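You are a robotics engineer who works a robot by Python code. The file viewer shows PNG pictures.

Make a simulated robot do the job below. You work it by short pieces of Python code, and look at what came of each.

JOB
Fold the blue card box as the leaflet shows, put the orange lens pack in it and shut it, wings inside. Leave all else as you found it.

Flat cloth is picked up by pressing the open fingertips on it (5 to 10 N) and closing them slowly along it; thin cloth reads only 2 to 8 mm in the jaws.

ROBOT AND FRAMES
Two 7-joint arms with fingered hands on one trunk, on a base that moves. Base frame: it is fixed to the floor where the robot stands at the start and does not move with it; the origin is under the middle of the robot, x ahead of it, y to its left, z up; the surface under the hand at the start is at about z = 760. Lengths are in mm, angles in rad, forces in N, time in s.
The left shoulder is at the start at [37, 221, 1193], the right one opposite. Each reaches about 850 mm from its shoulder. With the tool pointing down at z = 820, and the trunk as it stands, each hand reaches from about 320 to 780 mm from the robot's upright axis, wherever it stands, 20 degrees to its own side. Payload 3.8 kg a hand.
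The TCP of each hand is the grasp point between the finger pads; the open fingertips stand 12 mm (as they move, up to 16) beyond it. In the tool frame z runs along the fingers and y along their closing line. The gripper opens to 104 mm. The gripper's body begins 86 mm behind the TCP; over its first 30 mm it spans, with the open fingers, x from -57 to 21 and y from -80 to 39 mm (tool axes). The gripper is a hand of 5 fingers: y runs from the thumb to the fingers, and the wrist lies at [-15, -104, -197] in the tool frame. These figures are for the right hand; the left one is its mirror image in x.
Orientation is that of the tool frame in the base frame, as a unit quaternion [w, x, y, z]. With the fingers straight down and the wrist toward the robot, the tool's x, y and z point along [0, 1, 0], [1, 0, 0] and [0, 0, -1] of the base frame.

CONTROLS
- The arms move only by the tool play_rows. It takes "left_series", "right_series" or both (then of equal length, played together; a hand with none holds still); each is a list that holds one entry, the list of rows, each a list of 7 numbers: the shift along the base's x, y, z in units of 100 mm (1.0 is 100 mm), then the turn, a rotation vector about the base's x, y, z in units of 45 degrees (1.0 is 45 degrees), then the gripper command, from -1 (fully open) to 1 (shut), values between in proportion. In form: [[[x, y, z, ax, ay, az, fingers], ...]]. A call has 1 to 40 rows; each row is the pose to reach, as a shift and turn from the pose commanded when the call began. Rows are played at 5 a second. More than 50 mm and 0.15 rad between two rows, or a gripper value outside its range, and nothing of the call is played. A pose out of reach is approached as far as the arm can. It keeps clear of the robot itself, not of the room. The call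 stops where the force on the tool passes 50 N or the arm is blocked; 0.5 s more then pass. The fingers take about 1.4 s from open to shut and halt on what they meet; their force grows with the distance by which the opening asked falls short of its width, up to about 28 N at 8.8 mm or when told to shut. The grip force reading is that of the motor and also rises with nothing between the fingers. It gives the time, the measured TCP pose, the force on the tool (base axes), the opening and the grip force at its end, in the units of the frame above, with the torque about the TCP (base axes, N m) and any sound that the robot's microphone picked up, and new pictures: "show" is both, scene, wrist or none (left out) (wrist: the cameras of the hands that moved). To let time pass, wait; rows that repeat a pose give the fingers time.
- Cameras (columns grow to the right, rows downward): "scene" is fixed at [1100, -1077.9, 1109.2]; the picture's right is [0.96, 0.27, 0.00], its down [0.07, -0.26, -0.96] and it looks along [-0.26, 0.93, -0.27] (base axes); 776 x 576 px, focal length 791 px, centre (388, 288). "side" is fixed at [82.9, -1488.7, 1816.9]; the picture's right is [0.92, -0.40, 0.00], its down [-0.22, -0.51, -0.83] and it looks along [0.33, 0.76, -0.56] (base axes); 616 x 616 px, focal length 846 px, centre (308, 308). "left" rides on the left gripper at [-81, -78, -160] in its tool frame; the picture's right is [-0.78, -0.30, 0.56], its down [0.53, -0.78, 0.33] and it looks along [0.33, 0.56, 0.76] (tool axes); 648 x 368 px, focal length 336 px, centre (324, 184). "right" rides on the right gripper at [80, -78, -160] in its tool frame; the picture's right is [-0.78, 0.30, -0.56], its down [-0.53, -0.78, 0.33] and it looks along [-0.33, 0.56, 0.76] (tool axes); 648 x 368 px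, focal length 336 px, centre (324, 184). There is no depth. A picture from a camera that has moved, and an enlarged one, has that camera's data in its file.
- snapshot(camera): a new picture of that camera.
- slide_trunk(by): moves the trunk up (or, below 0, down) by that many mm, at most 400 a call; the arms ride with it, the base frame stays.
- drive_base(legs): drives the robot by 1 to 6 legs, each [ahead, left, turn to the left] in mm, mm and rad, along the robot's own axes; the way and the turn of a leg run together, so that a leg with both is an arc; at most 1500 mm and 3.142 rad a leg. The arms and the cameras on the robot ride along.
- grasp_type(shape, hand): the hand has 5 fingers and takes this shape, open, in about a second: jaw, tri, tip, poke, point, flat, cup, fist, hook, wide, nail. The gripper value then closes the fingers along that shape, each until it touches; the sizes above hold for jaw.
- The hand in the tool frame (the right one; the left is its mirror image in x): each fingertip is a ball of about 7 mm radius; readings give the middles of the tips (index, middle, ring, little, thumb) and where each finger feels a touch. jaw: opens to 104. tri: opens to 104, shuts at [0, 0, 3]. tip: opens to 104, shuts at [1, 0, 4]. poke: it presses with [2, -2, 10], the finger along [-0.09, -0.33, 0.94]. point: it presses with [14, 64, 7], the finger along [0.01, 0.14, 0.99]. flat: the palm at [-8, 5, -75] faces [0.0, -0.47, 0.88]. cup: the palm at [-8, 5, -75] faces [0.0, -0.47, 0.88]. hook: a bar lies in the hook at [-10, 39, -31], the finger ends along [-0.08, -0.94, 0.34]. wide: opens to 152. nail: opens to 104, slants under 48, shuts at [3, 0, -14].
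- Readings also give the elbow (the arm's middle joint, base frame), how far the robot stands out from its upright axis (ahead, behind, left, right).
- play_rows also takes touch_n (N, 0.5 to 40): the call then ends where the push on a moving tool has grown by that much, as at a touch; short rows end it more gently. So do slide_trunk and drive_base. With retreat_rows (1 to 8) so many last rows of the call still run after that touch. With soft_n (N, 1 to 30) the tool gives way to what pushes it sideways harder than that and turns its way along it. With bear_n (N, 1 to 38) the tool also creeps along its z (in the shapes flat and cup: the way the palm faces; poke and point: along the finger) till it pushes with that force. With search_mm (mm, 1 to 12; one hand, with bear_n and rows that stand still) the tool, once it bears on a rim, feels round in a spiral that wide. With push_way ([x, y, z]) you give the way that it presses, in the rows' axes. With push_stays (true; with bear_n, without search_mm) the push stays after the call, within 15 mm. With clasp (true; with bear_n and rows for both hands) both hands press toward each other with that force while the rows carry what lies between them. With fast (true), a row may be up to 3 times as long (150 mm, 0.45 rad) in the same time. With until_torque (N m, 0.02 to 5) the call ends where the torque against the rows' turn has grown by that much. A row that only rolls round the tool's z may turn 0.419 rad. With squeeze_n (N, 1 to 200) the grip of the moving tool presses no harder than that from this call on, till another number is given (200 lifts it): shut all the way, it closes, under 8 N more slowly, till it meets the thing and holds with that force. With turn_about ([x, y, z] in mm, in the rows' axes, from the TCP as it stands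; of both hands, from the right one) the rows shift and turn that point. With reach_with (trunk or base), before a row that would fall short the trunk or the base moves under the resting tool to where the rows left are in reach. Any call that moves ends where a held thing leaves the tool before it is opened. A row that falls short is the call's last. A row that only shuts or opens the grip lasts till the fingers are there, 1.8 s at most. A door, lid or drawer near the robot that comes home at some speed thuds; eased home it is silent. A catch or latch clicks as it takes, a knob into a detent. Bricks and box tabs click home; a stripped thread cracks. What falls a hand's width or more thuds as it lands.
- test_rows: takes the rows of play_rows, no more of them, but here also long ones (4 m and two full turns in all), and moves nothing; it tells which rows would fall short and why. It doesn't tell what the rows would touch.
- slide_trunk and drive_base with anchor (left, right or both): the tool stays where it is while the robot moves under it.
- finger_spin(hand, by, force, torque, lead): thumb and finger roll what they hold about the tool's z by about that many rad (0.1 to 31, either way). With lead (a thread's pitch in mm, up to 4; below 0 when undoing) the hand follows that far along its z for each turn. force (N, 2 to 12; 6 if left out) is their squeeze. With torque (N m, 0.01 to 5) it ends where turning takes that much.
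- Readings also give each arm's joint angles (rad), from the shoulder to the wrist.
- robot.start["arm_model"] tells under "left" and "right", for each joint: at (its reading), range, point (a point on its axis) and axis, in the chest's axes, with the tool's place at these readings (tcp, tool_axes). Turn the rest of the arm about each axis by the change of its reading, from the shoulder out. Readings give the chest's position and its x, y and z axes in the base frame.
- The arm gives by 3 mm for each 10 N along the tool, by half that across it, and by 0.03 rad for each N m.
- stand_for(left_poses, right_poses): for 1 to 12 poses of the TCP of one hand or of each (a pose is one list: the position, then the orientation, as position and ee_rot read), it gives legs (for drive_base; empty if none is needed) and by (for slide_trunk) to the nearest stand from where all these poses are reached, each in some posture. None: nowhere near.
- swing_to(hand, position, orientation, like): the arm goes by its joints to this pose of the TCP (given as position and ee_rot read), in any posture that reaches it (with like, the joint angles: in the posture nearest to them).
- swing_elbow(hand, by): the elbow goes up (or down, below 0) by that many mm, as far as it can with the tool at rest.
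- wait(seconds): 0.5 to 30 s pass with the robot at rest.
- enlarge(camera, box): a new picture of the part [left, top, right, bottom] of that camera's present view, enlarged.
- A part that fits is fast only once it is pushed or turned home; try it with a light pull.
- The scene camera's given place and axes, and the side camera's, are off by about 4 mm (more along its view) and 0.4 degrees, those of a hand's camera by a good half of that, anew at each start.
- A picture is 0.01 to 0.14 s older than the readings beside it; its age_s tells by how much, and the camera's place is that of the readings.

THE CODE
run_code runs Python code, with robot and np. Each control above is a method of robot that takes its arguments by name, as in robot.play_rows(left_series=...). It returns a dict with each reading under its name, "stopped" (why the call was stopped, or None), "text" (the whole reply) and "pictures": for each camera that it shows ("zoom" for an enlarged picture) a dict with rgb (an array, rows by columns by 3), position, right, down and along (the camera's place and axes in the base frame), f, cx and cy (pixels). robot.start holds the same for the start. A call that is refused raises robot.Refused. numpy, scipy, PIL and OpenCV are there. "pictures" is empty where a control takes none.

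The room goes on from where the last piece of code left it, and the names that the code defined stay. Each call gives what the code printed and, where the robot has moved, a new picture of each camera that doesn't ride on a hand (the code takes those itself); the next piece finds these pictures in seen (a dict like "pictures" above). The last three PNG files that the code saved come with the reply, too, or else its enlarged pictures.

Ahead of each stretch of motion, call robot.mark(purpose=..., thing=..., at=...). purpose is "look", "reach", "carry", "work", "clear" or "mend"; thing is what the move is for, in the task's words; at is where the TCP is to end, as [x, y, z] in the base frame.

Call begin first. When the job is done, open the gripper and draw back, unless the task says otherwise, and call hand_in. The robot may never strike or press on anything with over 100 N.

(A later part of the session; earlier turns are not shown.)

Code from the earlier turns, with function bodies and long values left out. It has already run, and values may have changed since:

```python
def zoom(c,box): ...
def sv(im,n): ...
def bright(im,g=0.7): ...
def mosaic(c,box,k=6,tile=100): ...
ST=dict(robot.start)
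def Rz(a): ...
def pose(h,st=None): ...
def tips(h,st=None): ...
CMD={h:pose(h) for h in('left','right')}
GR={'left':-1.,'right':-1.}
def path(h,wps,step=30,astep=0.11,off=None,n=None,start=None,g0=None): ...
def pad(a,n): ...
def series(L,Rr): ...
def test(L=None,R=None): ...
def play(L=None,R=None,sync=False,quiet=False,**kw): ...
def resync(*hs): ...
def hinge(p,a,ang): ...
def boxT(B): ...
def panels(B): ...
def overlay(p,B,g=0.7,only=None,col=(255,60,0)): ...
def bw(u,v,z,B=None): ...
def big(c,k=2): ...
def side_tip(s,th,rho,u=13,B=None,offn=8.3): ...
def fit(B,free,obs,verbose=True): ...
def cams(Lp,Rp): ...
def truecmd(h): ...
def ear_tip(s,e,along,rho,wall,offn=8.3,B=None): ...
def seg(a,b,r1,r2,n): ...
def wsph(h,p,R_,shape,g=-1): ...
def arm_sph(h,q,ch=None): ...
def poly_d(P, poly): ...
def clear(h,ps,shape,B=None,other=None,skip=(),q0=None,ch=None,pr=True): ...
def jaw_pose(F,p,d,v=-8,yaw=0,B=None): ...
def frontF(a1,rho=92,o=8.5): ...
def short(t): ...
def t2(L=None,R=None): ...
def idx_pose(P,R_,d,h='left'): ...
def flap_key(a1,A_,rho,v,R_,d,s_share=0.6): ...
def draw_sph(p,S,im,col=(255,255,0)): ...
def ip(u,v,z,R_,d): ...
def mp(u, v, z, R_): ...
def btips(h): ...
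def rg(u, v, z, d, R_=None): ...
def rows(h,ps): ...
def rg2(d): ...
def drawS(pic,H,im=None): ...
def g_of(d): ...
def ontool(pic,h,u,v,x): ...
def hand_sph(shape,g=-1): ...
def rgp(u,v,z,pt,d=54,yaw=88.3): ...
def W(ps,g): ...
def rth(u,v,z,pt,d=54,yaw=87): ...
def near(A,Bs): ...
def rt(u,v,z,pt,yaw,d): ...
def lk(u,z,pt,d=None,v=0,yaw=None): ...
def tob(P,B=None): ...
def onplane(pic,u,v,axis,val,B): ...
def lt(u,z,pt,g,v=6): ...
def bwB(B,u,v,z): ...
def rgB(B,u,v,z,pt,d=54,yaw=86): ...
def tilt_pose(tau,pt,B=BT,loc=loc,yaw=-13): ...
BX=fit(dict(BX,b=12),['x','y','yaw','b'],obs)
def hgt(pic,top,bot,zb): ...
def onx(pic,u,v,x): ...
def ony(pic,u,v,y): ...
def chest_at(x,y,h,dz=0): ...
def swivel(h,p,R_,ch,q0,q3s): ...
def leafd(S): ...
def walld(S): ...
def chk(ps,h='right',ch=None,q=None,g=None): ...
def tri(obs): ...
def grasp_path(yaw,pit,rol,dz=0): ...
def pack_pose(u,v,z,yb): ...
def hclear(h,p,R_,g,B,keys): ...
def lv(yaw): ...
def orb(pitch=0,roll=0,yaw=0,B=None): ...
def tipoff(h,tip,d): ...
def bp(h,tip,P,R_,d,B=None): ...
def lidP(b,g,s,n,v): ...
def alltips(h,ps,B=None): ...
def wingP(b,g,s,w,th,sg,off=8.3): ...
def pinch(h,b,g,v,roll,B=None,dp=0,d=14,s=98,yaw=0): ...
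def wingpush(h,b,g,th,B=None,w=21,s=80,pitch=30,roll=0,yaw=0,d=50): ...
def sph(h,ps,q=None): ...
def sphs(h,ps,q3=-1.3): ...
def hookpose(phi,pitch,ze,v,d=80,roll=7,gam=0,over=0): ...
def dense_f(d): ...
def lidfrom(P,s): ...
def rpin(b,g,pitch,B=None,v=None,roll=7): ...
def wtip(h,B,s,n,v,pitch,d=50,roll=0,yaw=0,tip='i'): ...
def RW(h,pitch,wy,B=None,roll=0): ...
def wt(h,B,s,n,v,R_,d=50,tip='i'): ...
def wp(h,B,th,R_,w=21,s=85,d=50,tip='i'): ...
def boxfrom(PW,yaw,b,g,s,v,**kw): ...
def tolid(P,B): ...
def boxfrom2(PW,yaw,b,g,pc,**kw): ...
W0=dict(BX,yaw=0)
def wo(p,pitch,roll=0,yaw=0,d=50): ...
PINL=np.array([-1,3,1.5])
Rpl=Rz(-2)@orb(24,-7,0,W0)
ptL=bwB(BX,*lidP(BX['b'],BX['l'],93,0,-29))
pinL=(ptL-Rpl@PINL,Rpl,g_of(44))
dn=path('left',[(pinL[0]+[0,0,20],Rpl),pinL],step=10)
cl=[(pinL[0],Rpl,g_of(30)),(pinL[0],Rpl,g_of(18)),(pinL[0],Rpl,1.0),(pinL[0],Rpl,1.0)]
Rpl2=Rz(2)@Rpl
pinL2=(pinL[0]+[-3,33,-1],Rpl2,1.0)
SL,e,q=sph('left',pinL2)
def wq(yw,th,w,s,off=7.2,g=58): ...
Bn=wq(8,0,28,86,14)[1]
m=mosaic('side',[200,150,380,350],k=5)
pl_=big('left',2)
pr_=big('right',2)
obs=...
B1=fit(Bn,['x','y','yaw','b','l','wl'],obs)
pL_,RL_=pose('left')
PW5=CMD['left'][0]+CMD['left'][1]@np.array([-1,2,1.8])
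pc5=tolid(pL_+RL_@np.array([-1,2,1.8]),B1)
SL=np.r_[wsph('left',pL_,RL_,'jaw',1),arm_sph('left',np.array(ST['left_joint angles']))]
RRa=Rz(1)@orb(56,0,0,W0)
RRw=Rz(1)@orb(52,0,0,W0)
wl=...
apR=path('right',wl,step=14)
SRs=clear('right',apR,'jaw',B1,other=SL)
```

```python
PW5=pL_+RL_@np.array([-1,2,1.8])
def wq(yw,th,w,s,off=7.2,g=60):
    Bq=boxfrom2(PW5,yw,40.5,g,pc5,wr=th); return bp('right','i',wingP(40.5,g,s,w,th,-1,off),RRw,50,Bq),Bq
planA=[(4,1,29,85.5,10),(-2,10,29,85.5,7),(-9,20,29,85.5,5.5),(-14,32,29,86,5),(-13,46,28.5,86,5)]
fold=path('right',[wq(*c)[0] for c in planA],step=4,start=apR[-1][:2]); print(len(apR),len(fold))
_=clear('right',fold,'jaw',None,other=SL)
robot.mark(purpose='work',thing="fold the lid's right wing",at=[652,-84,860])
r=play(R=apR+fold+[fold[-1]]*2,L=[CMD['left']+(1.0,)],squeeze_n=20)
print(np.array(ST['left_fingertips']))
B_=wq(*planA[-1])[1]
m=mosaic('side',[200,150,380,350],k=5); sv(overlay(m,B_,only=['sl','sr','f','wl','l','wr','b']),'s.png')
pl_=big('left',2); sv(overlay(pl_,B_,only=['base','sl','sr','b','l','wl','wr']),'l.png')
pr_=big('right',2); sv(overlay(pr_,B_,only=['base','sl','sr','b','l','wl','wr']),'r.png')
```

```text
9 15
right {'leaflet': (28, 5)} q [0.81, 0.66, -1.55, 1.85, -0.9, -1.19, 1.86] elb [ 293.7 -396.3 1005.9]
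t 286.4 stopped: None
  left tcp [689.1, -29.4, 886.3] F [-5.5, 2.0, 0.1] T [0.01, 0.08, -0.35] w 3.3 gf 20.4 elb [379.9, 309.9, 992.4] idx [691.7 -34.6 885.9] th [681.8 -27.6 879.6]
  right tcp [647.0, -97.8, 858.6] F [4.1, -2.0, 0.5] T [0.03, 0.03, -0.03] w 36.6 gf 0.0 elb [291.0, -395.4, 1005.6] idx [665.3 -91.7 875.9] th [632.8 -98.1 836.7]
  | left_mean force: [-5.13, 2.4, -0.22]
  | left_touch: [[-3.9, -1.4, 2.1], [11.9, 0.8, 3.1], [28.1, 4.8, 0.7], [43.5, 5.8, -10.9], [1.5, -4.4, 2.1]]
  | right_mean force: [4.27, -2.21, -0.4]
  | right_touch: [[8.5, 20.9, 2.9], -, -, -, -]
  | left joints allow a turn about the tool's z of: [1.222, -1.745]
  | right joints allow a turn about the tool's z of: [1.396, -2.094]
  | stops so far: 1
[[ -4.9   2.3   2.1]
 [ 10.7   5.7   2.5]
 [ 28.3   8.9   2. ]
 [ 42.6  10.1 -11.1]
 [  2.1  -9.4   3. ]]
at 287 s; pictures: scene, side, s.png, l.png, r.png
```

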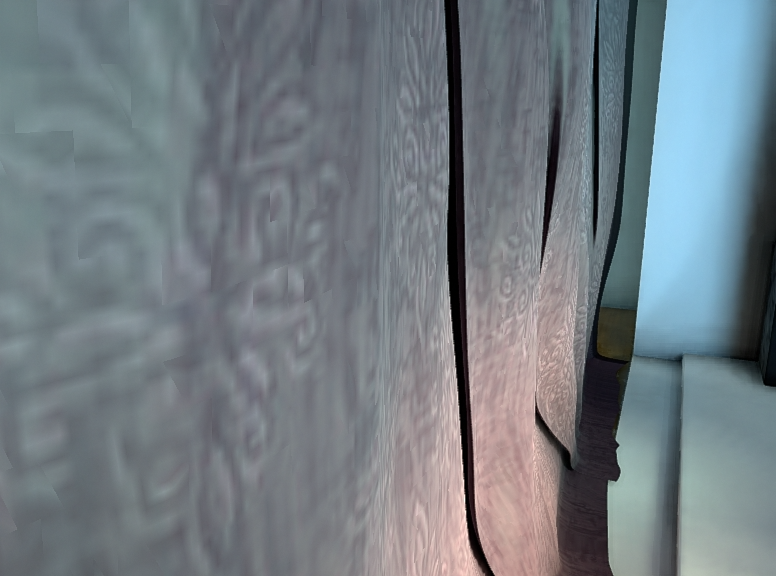

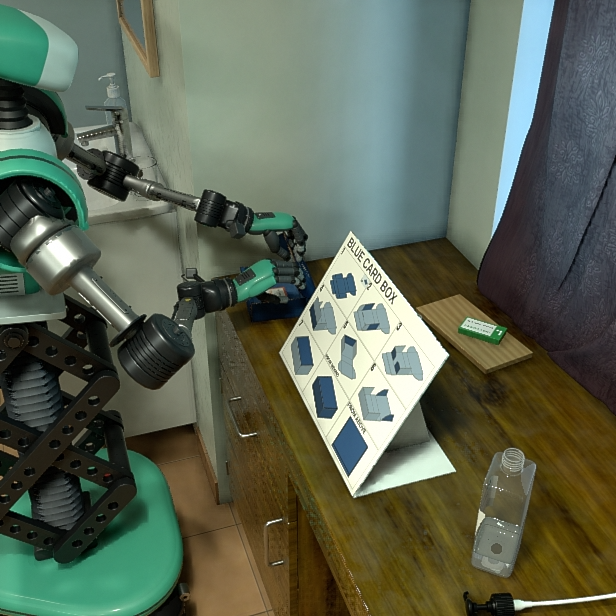

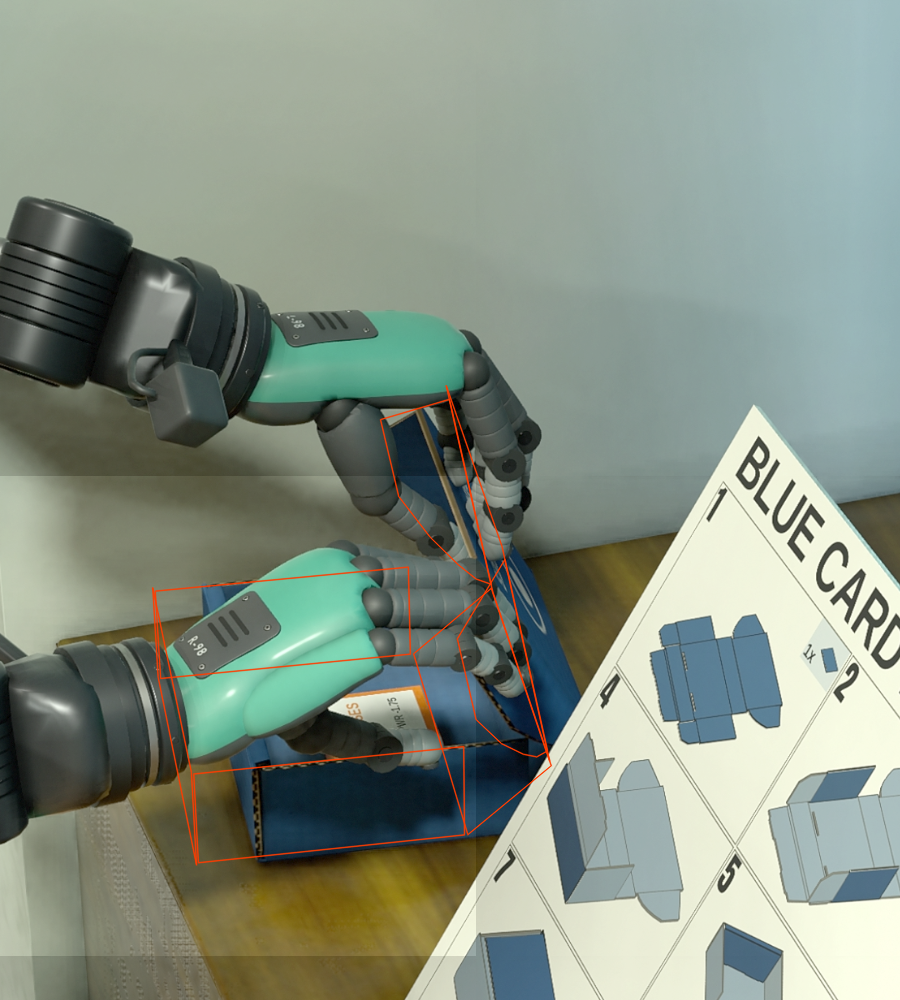

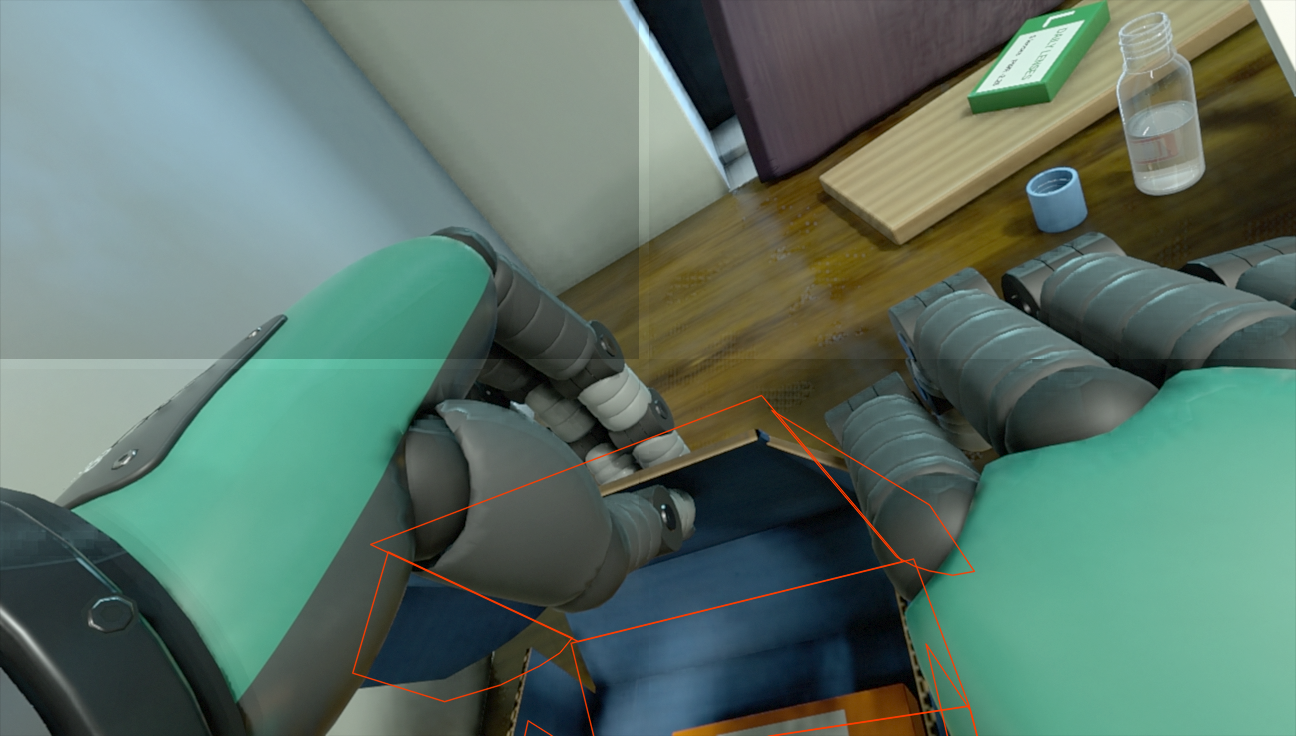

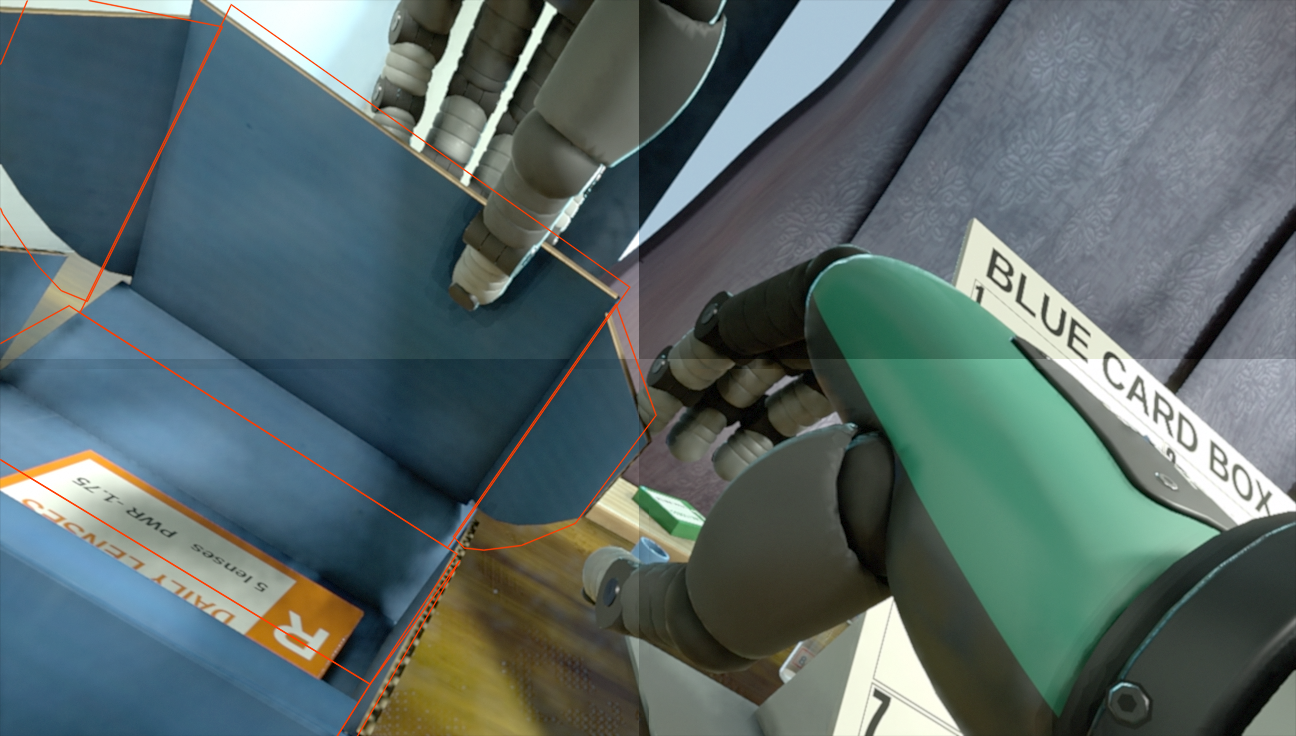

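```python
obs=[(m,'sr',3,261,768),(m,'base',3,262,857),(m,'sl',3,210,587),
 (pl_,'l',2,761,436),(pl_,'sl',2,529,650),(pl_,'sr',2,901,597),(pr_,'l',2,620,298),(pr_,'wr',5,650,441),(pr_,'wr',4,584,517),(pr_,'sl',2,68,252),(pr_,'b',1,122,283),(pr_,'b',2,473,502),(pr_,'sr',2,474,521)]
B1=fit(dict(B_,x=575,l=75),['x','y','yaw','b','l','wr'],obs); BX.update(B1); iT=np.linalg.inv(boxT(BX))
pL_,RL_=pose('left'); PWa=pL_+RL_@np.array([0,-2.5,2.3]); pca=tolid(PWa,B1); print(PWa,PW5,pca,[tolid(t,B1) for t in tips('left')])
pR_,RR_=pose('right'); print(tolid(tips('right')[0],B1),tolid(pR_+RR_@np.array([8.5,20.9,2.9]),B1),CMD['right'][0]-pR_)
sv(overlay(pr_,B1,only=['base','sl','sr','b','l','wl','wr']),'r.png');sv(overlay(pl_,B1,only=['base','sl','sr','b','l','wl','wr']),'l.png')
```

```text
{'x': 590.8, 'y': 26.3, 'yaw': -12.8, 'b': 52.9, 'l': 64.5, 'wr': 33.1} res [-2.0, -1.5, -1.8, -1.6, 1.4, -1.9, 0.1, 1.2, 3.9, 1.6, -0.2, -10.6, -0.6, -2.2, 0.7, -1.2, -0.6, 0.8, -3.5, 2.3, -1.9, 0.9, 0.2, 5.5, -1.0, 1.9]
[687.7 -29.7 883.2] [692.5 -31.  884.8] [ 92.5   0.  -33.1] [array([ 92.6,  -5.7, -36.9]), array([ 91.6,  -5.9, -21. ]), array([91.5, -5.6, -3.1]), array([104.1,  -4.6,  11.6]), array([ 92.2,   7.2, -32.4])]
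[ 89.8  10.6 -98.6] [ 89.1  15.1 -96.8] [-1.4  1.6 -0.6]
at 287 s; pictures: r.png, l.png
```

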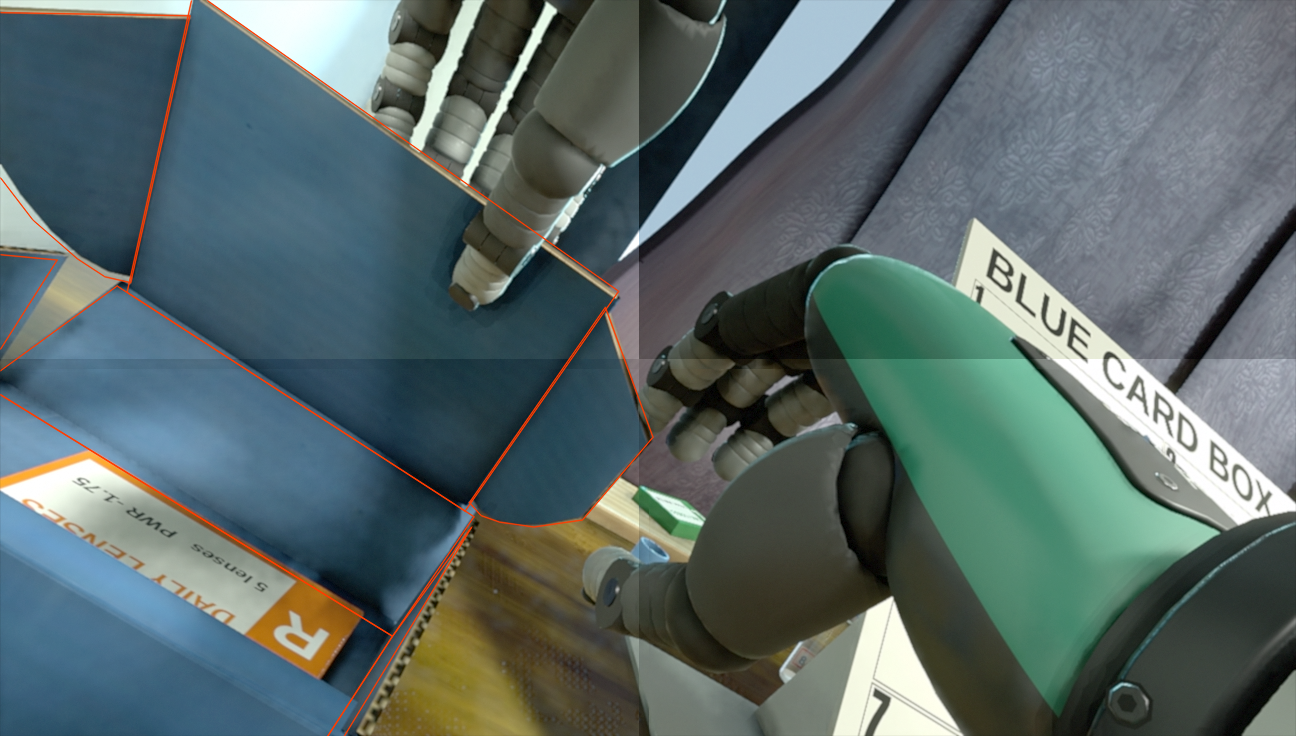

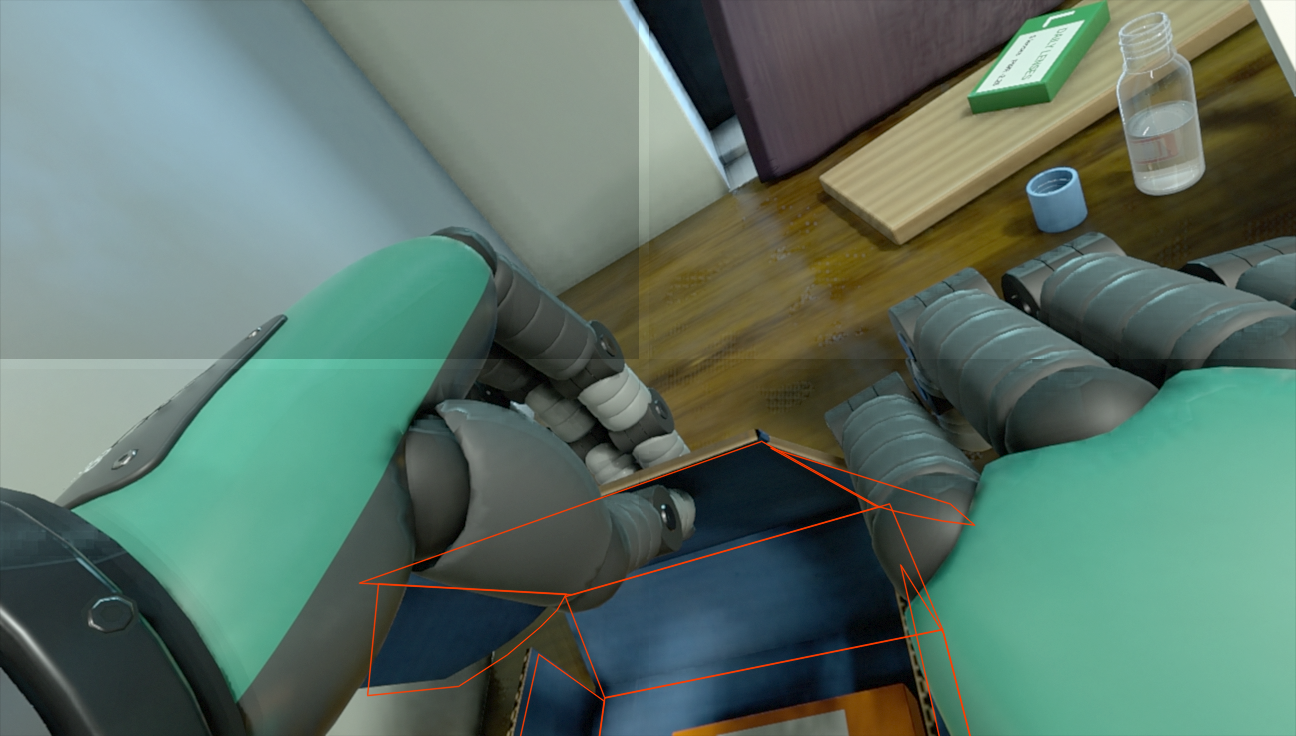

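```python
pc5=np.array([92.5,0,-33.])
def wq(yw,th,w,s,off=7.2,f=0,b=53,g=64):
    Bq=boxfrom2(PWa+f*np.array([3.5,0,1.3]),yw,b,g,pc5,wr=th); return bp('right','i',wingP(b,g,s,w,th,-1,off),RRw,50,Bq),Bq
print(wq(-12.8,35,29.4,89.5,5)[0][0].round(1),CMD['right'][0].round(1))
planB=[(-12,47,28.5,88,4.5,0.1),(-8,60,27.5,87,4.8,0.4),(-3.5,73,27,86.5,5.5,0.8)]
for c in planB+[(-1,84,26,86.5,6,1),(1,96,26,86.5,6,1)]:
    p,Bq=wq(*c); S=sph('right',p)[0]; print(c,p[0].round(1),near(S,SL),hclear('right',*p,Bq,['sr','wr']))
psR=path('right',[wq(*c)[0] for c in planB],step=2.0); print(len(psR))
r=play(R=psR+[psR[-1]]*3)
print(np.array(ST['left_fingertips']))
B_=wq(*planB[-1])[1]
m=mosaic('side',[200,150,380,350],k=5); sv(overlay(m,B_,only=['sl','sr','f','wl','l','wr','b']),'s.png')
pl_=big('left',2); sv(overlay(pl_,B_,only=['base','sl','sr','b','l','wl','wr']),'l.png')
pr_=big('right',2); sv(overlay(pr_,B_,only=['base','sl','sr','b','l','wl','wr']),'r.png')
```

```text
[645.  -97.6 857.8] [645.6 -96.2 858. ]
(-12, 47, 28.5, 88, 4.5, 0.1) [643.4 -93.  854.2] (41, 22, 58) {'sr': 30.2, 'wr': -4.1}
(-8, 60, 27.5, 87, 4.8, 0.4) [646.4 -89.5 851.7] (38, 24, 62) {'sr': 23.2, 'wr': -3.8}
(-3.5, 73, 27, 86.5, 5.5, 0.8) [650.1 -86.4 850. ] (35, 24, 62) {'sr': 17.0, 'wr': -3.1}
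(-1, 84, 26, 86.5, 6, 1) [652.2 -82.8 849.5] (31, 24, 62) {'sr': 13.3, 'wr': -2.8}
(1, 96, 26, 86.5, 6, 1) [652.6 -78.1 848.9] (26, 24, 62) {'sr': 10.5, 'wr': -3.4}
8
t 288.9 stopped: None
  left tcp [690.9, -27.6, 884.0] F [-0.9, 3.9, -0.1] T [0.14, 0.0, -0.14] w 2.6 gf 20.0 elb [379.9, 309.9, 992.4] idx [695.7 -32.4 884.7] th [685.5 -26.5 879.5]
  right tcp [651.4, -88.2, 850.2] F [0.9, -4.3, 1.7] T [0.08, -0.05, -0.11] w 37.2 gf 0.2 elb [295.6, -385.9, 997.0] idx [669.6 -82.1 867.6] th [637.3 -88.5 828.2]
  | left_mean force: [-0.98, 4.16, -0.14]
  | left_touch: [[-4.6, -0.2, 3.1], [12.0, 0.9, 2.6], [29.6, 2.8, 0.8], [42.8, 3.1, -11.9], [-0.3, -3.0, 2.2]]
  | right_mean force: [0.83, -4.0, 1.52]
  | right_touch: [[11.3, 24.4, 0.8], -, -, -, -]
  | right joints allow a turn about the tool's z of: [1.396, -2.094]
  | stops so far: 1
[[ -4.6   4.7   1.8]
 [ 11.1   6.8   2. ]
 [ 27.4   7.6   1.2]
 [ 42.8   7.9 -11.7]
 [  1.3  -6.8   1.8]]
at 289 s; pictures: scene, side, s.png, l.png, r.png
```

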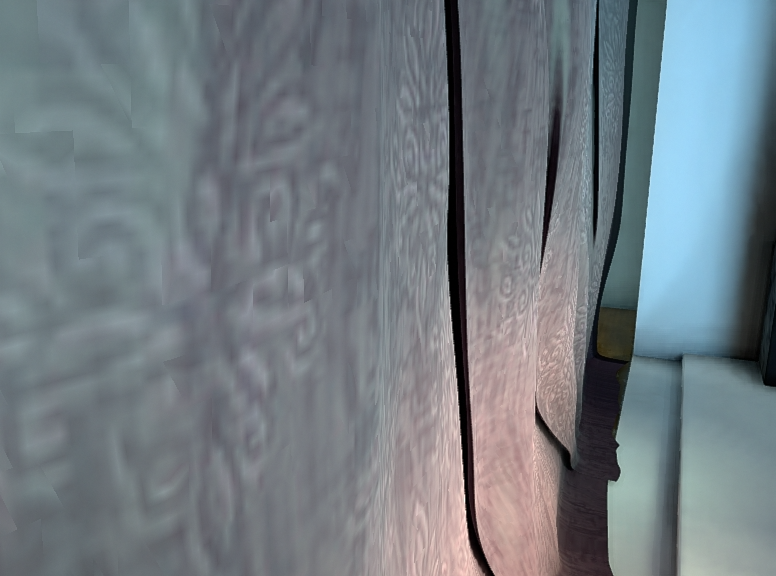

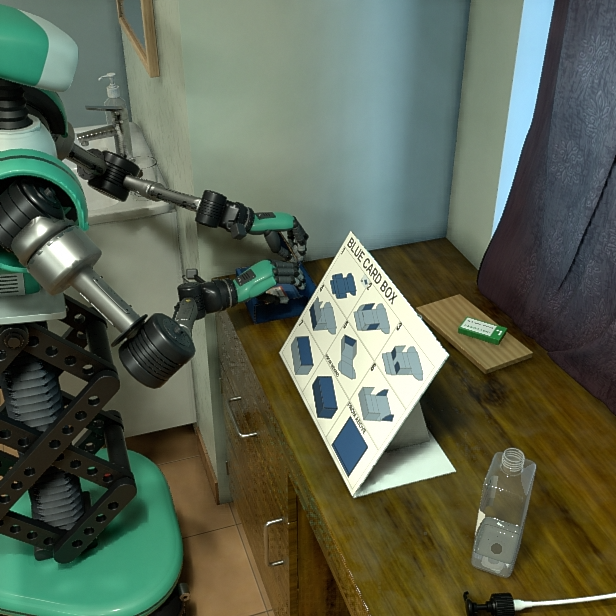

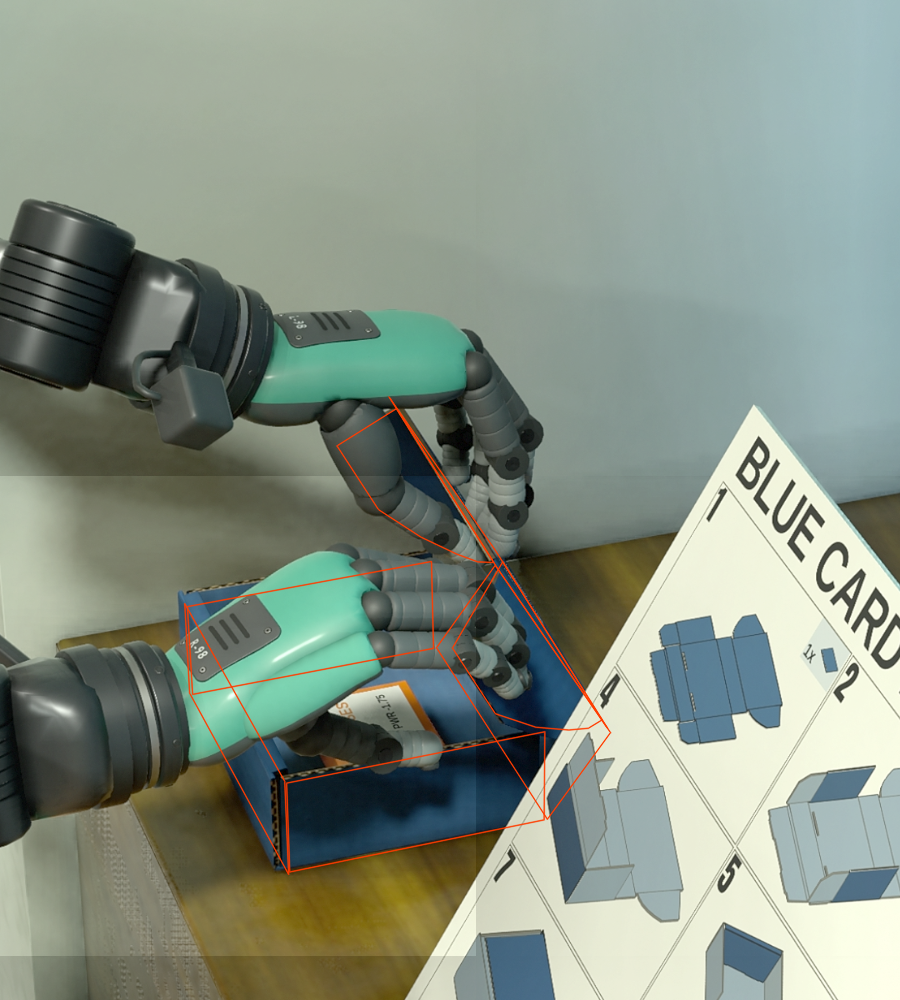

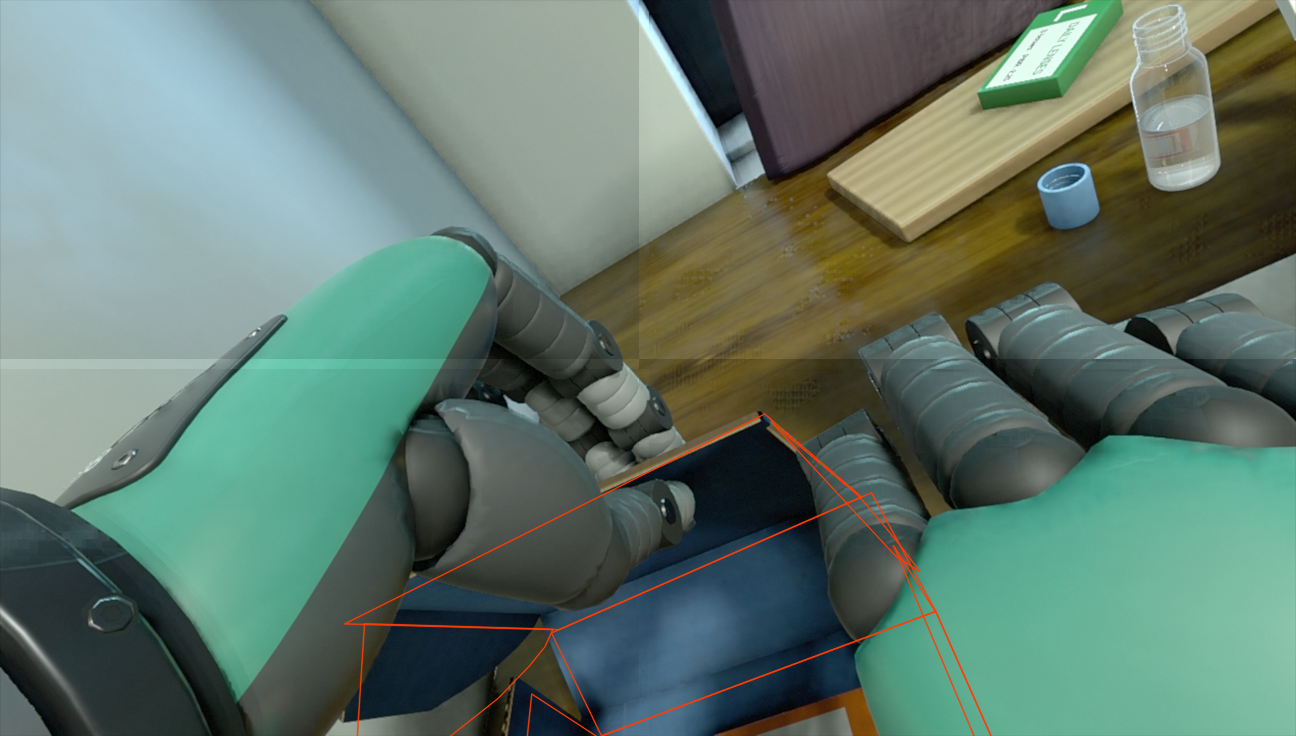

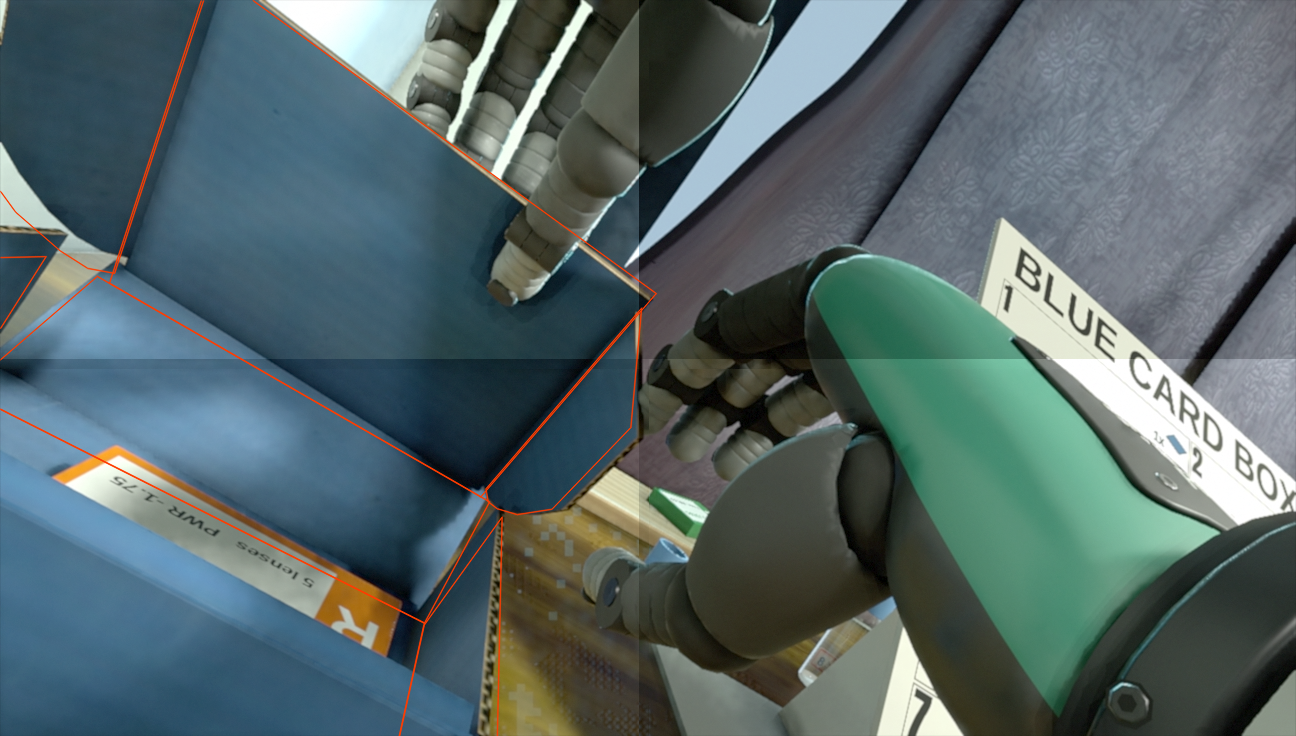

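```python
m=mosaic('side',[200,150,380,350],k=5); pl_=big('left',2); pr_=big('right',2)
B=dict(BX); B.update(x=588,y=9,yaw=-5,b=52,l=63,wl=54,wr=65)
sv(overlay(m,B,only=['sl','sr','b','l','wl','wr','f']),'a.png'); sv(overlay(pl_,B,only=['sl','sr','b','l','wl','wr','f']),'b.png'); sv(overlay(pr_,B,only=['sl','sr','b','l','wl','wr','f']),'c.png')
```

```text
at 289 s; pictures: a.png, b.png, c.png
```

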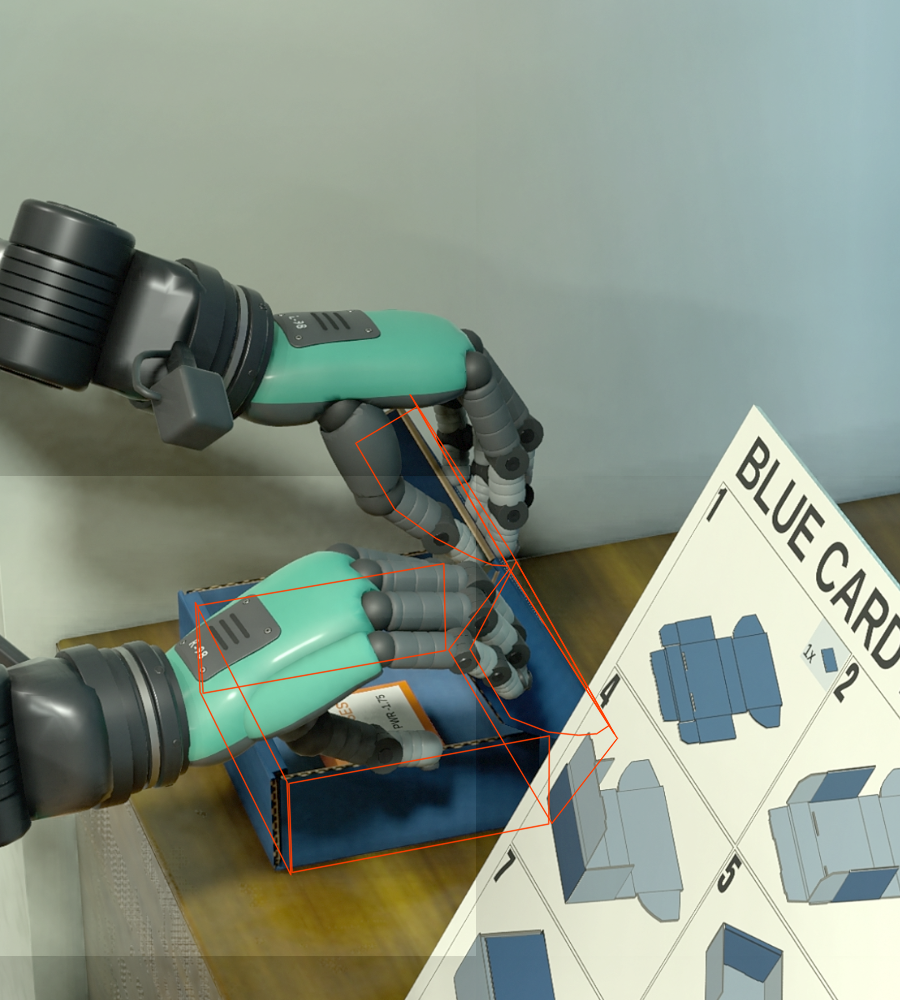

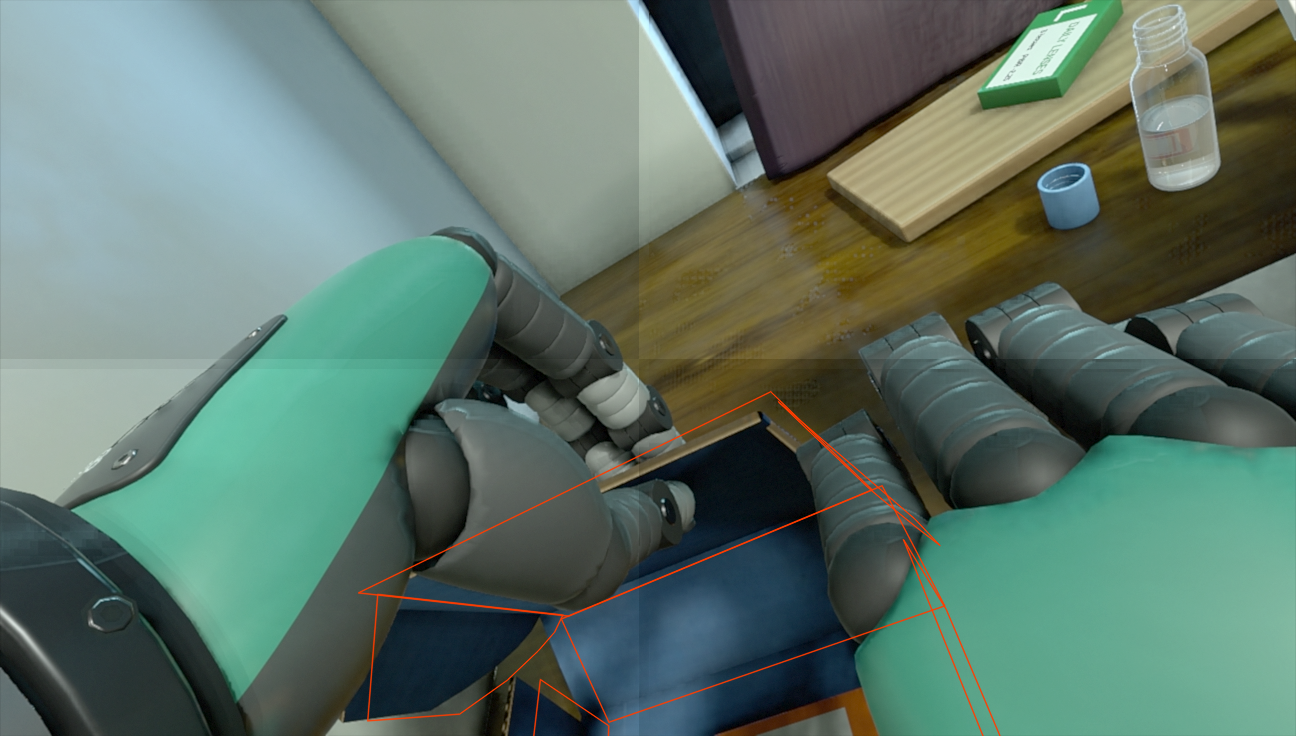

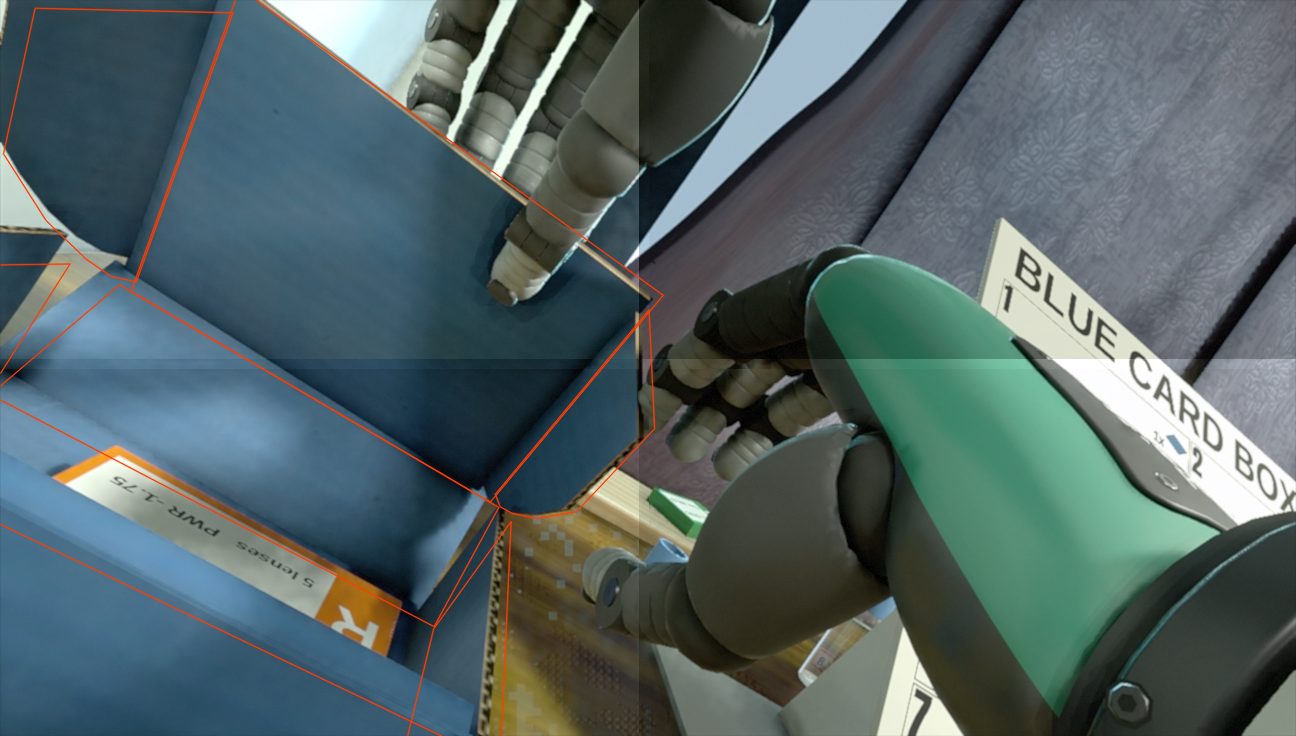

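```python
for a in [(-5,65,26,87,6,1),(-3,72,26,87,6,1),(-1,84,26,86.5,6,1),(1,96,26,86.5,6,1),(2,104,26,86.5,6,1)]:
    ps,Bq=wq(*a); print(a,ps[0].round(1),{k:round(Bq[k],1) for k in('x','y','yaw')})
print(CMD['right'][0])
print(PWa,pc5)
z=zoom('right',[230,120,400,300]); sv(bright(z['rgb'],0.6),'a.png')
```

```text
(-5, 65, 26, 87, 6, 1) [651.8 -89.3 851.9] {'x': np.float64(587.0), 'y': np.float64(12.6), 'yaw': -5}
(-3, 72, 26, 87, 6, 1) [652.2 -87.2 851. ] {'x': np.float64(585.6), 'y': np.float64(8.9), 'yaw': -3}
(-1, 84, 26, 86.5, 6, 1) [652.2 -82.8 849.5] {'x': np.float64(584.3), 'y': np.float64(5.2), 'yaw': -1}
(1, 96, 26, 86.5, 6, 1) [652.6 -78.1 848.9] {'x': np.float64(583.2), 'y': np.float64(1.5), 'yaw': 1}
(2, 104, 26, 86.5, 6, 1) [653.1 -74.7 848.9] {'x': np.float64(582.6), 'y': np.float64(-0.4), 'yaw': 2}
[650.1 -86.4 850. ]
[687.7 -29.7 883.2] [ 92.5   0.  -33. ]
at 289 s; pictures: a.png
```

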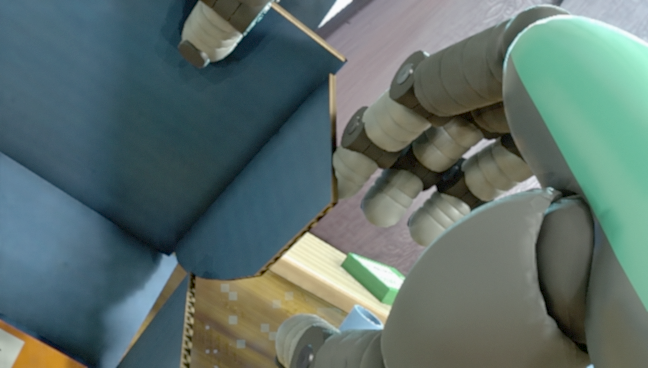

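```python
robot.mark(purpose='work',thing='right wing of the blue card box',at=[652.6,-77,849])
g=GR['right']
ps=path('right',[((651.6,-82.5,849.6),RRw,g),((652.6,-77.0,849.0),RRw,g)],n=5)
r=play(R=ps,touch_n=4)
pr_=big('right',2); m=mosaic('side',[200,150,380,350],k=5)
sv(bright(pr_['rgb'],0.6),'a.png'); sv(bright(m['rgb'],0.7),'b.png'); pl_=big('left',2); sv(bright(pl_['rgb'],0.6),'c.png')
```

```text
! right off by [-0.4 -4.7  0. ]
t 290.8 stopped: stopped in row 5 (right hand): the force on the tool changed by as much as was asked; the commanded pose now lies on the row's line, as far along as the tool got
  left tcp [692.5, -24.0, 884.7] F [-0.3, 3.8, -0.5] T [0.11, 0.0, -0.08] w 2.5 gf 20.5 elb [380.1, 309.9, 991.9] idx [696.7 -29.5 884.9] th [687.  -23.8 880.7]
  right tcp [652.2, -81.7, 849.0] F [0.5, -3.9, 1.0] T [0.13, 0.0, -0.05] w 36.7 gf 0.0 elb [295.7, -378.6, 992.8] idx [670.4 -75.6 866.4] th [638.1 -82.  827. ]
  | left_touch: [[-5.4, 1.1, 3.3], [10.8, 2.1, 3.1], [27.5, 2.3, 1.0], [43.6, 1.6, -12.0], [0.2, -1.9, 2.6]]
  | right_touch: [[11.5, 26.0, 1.0], -, -, -, -]
  | right joints allow a turn about the tool's z of: [1.396, -2.094]
  | stops so far: 1
  | stopped in row 5 (right hand): the force on the tool changed by as much as was asked; the commanded pose now lies on the row's line, as far along as the tool got
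at 291 s; pictures: scene, side, a.png, b.png, c.png
```

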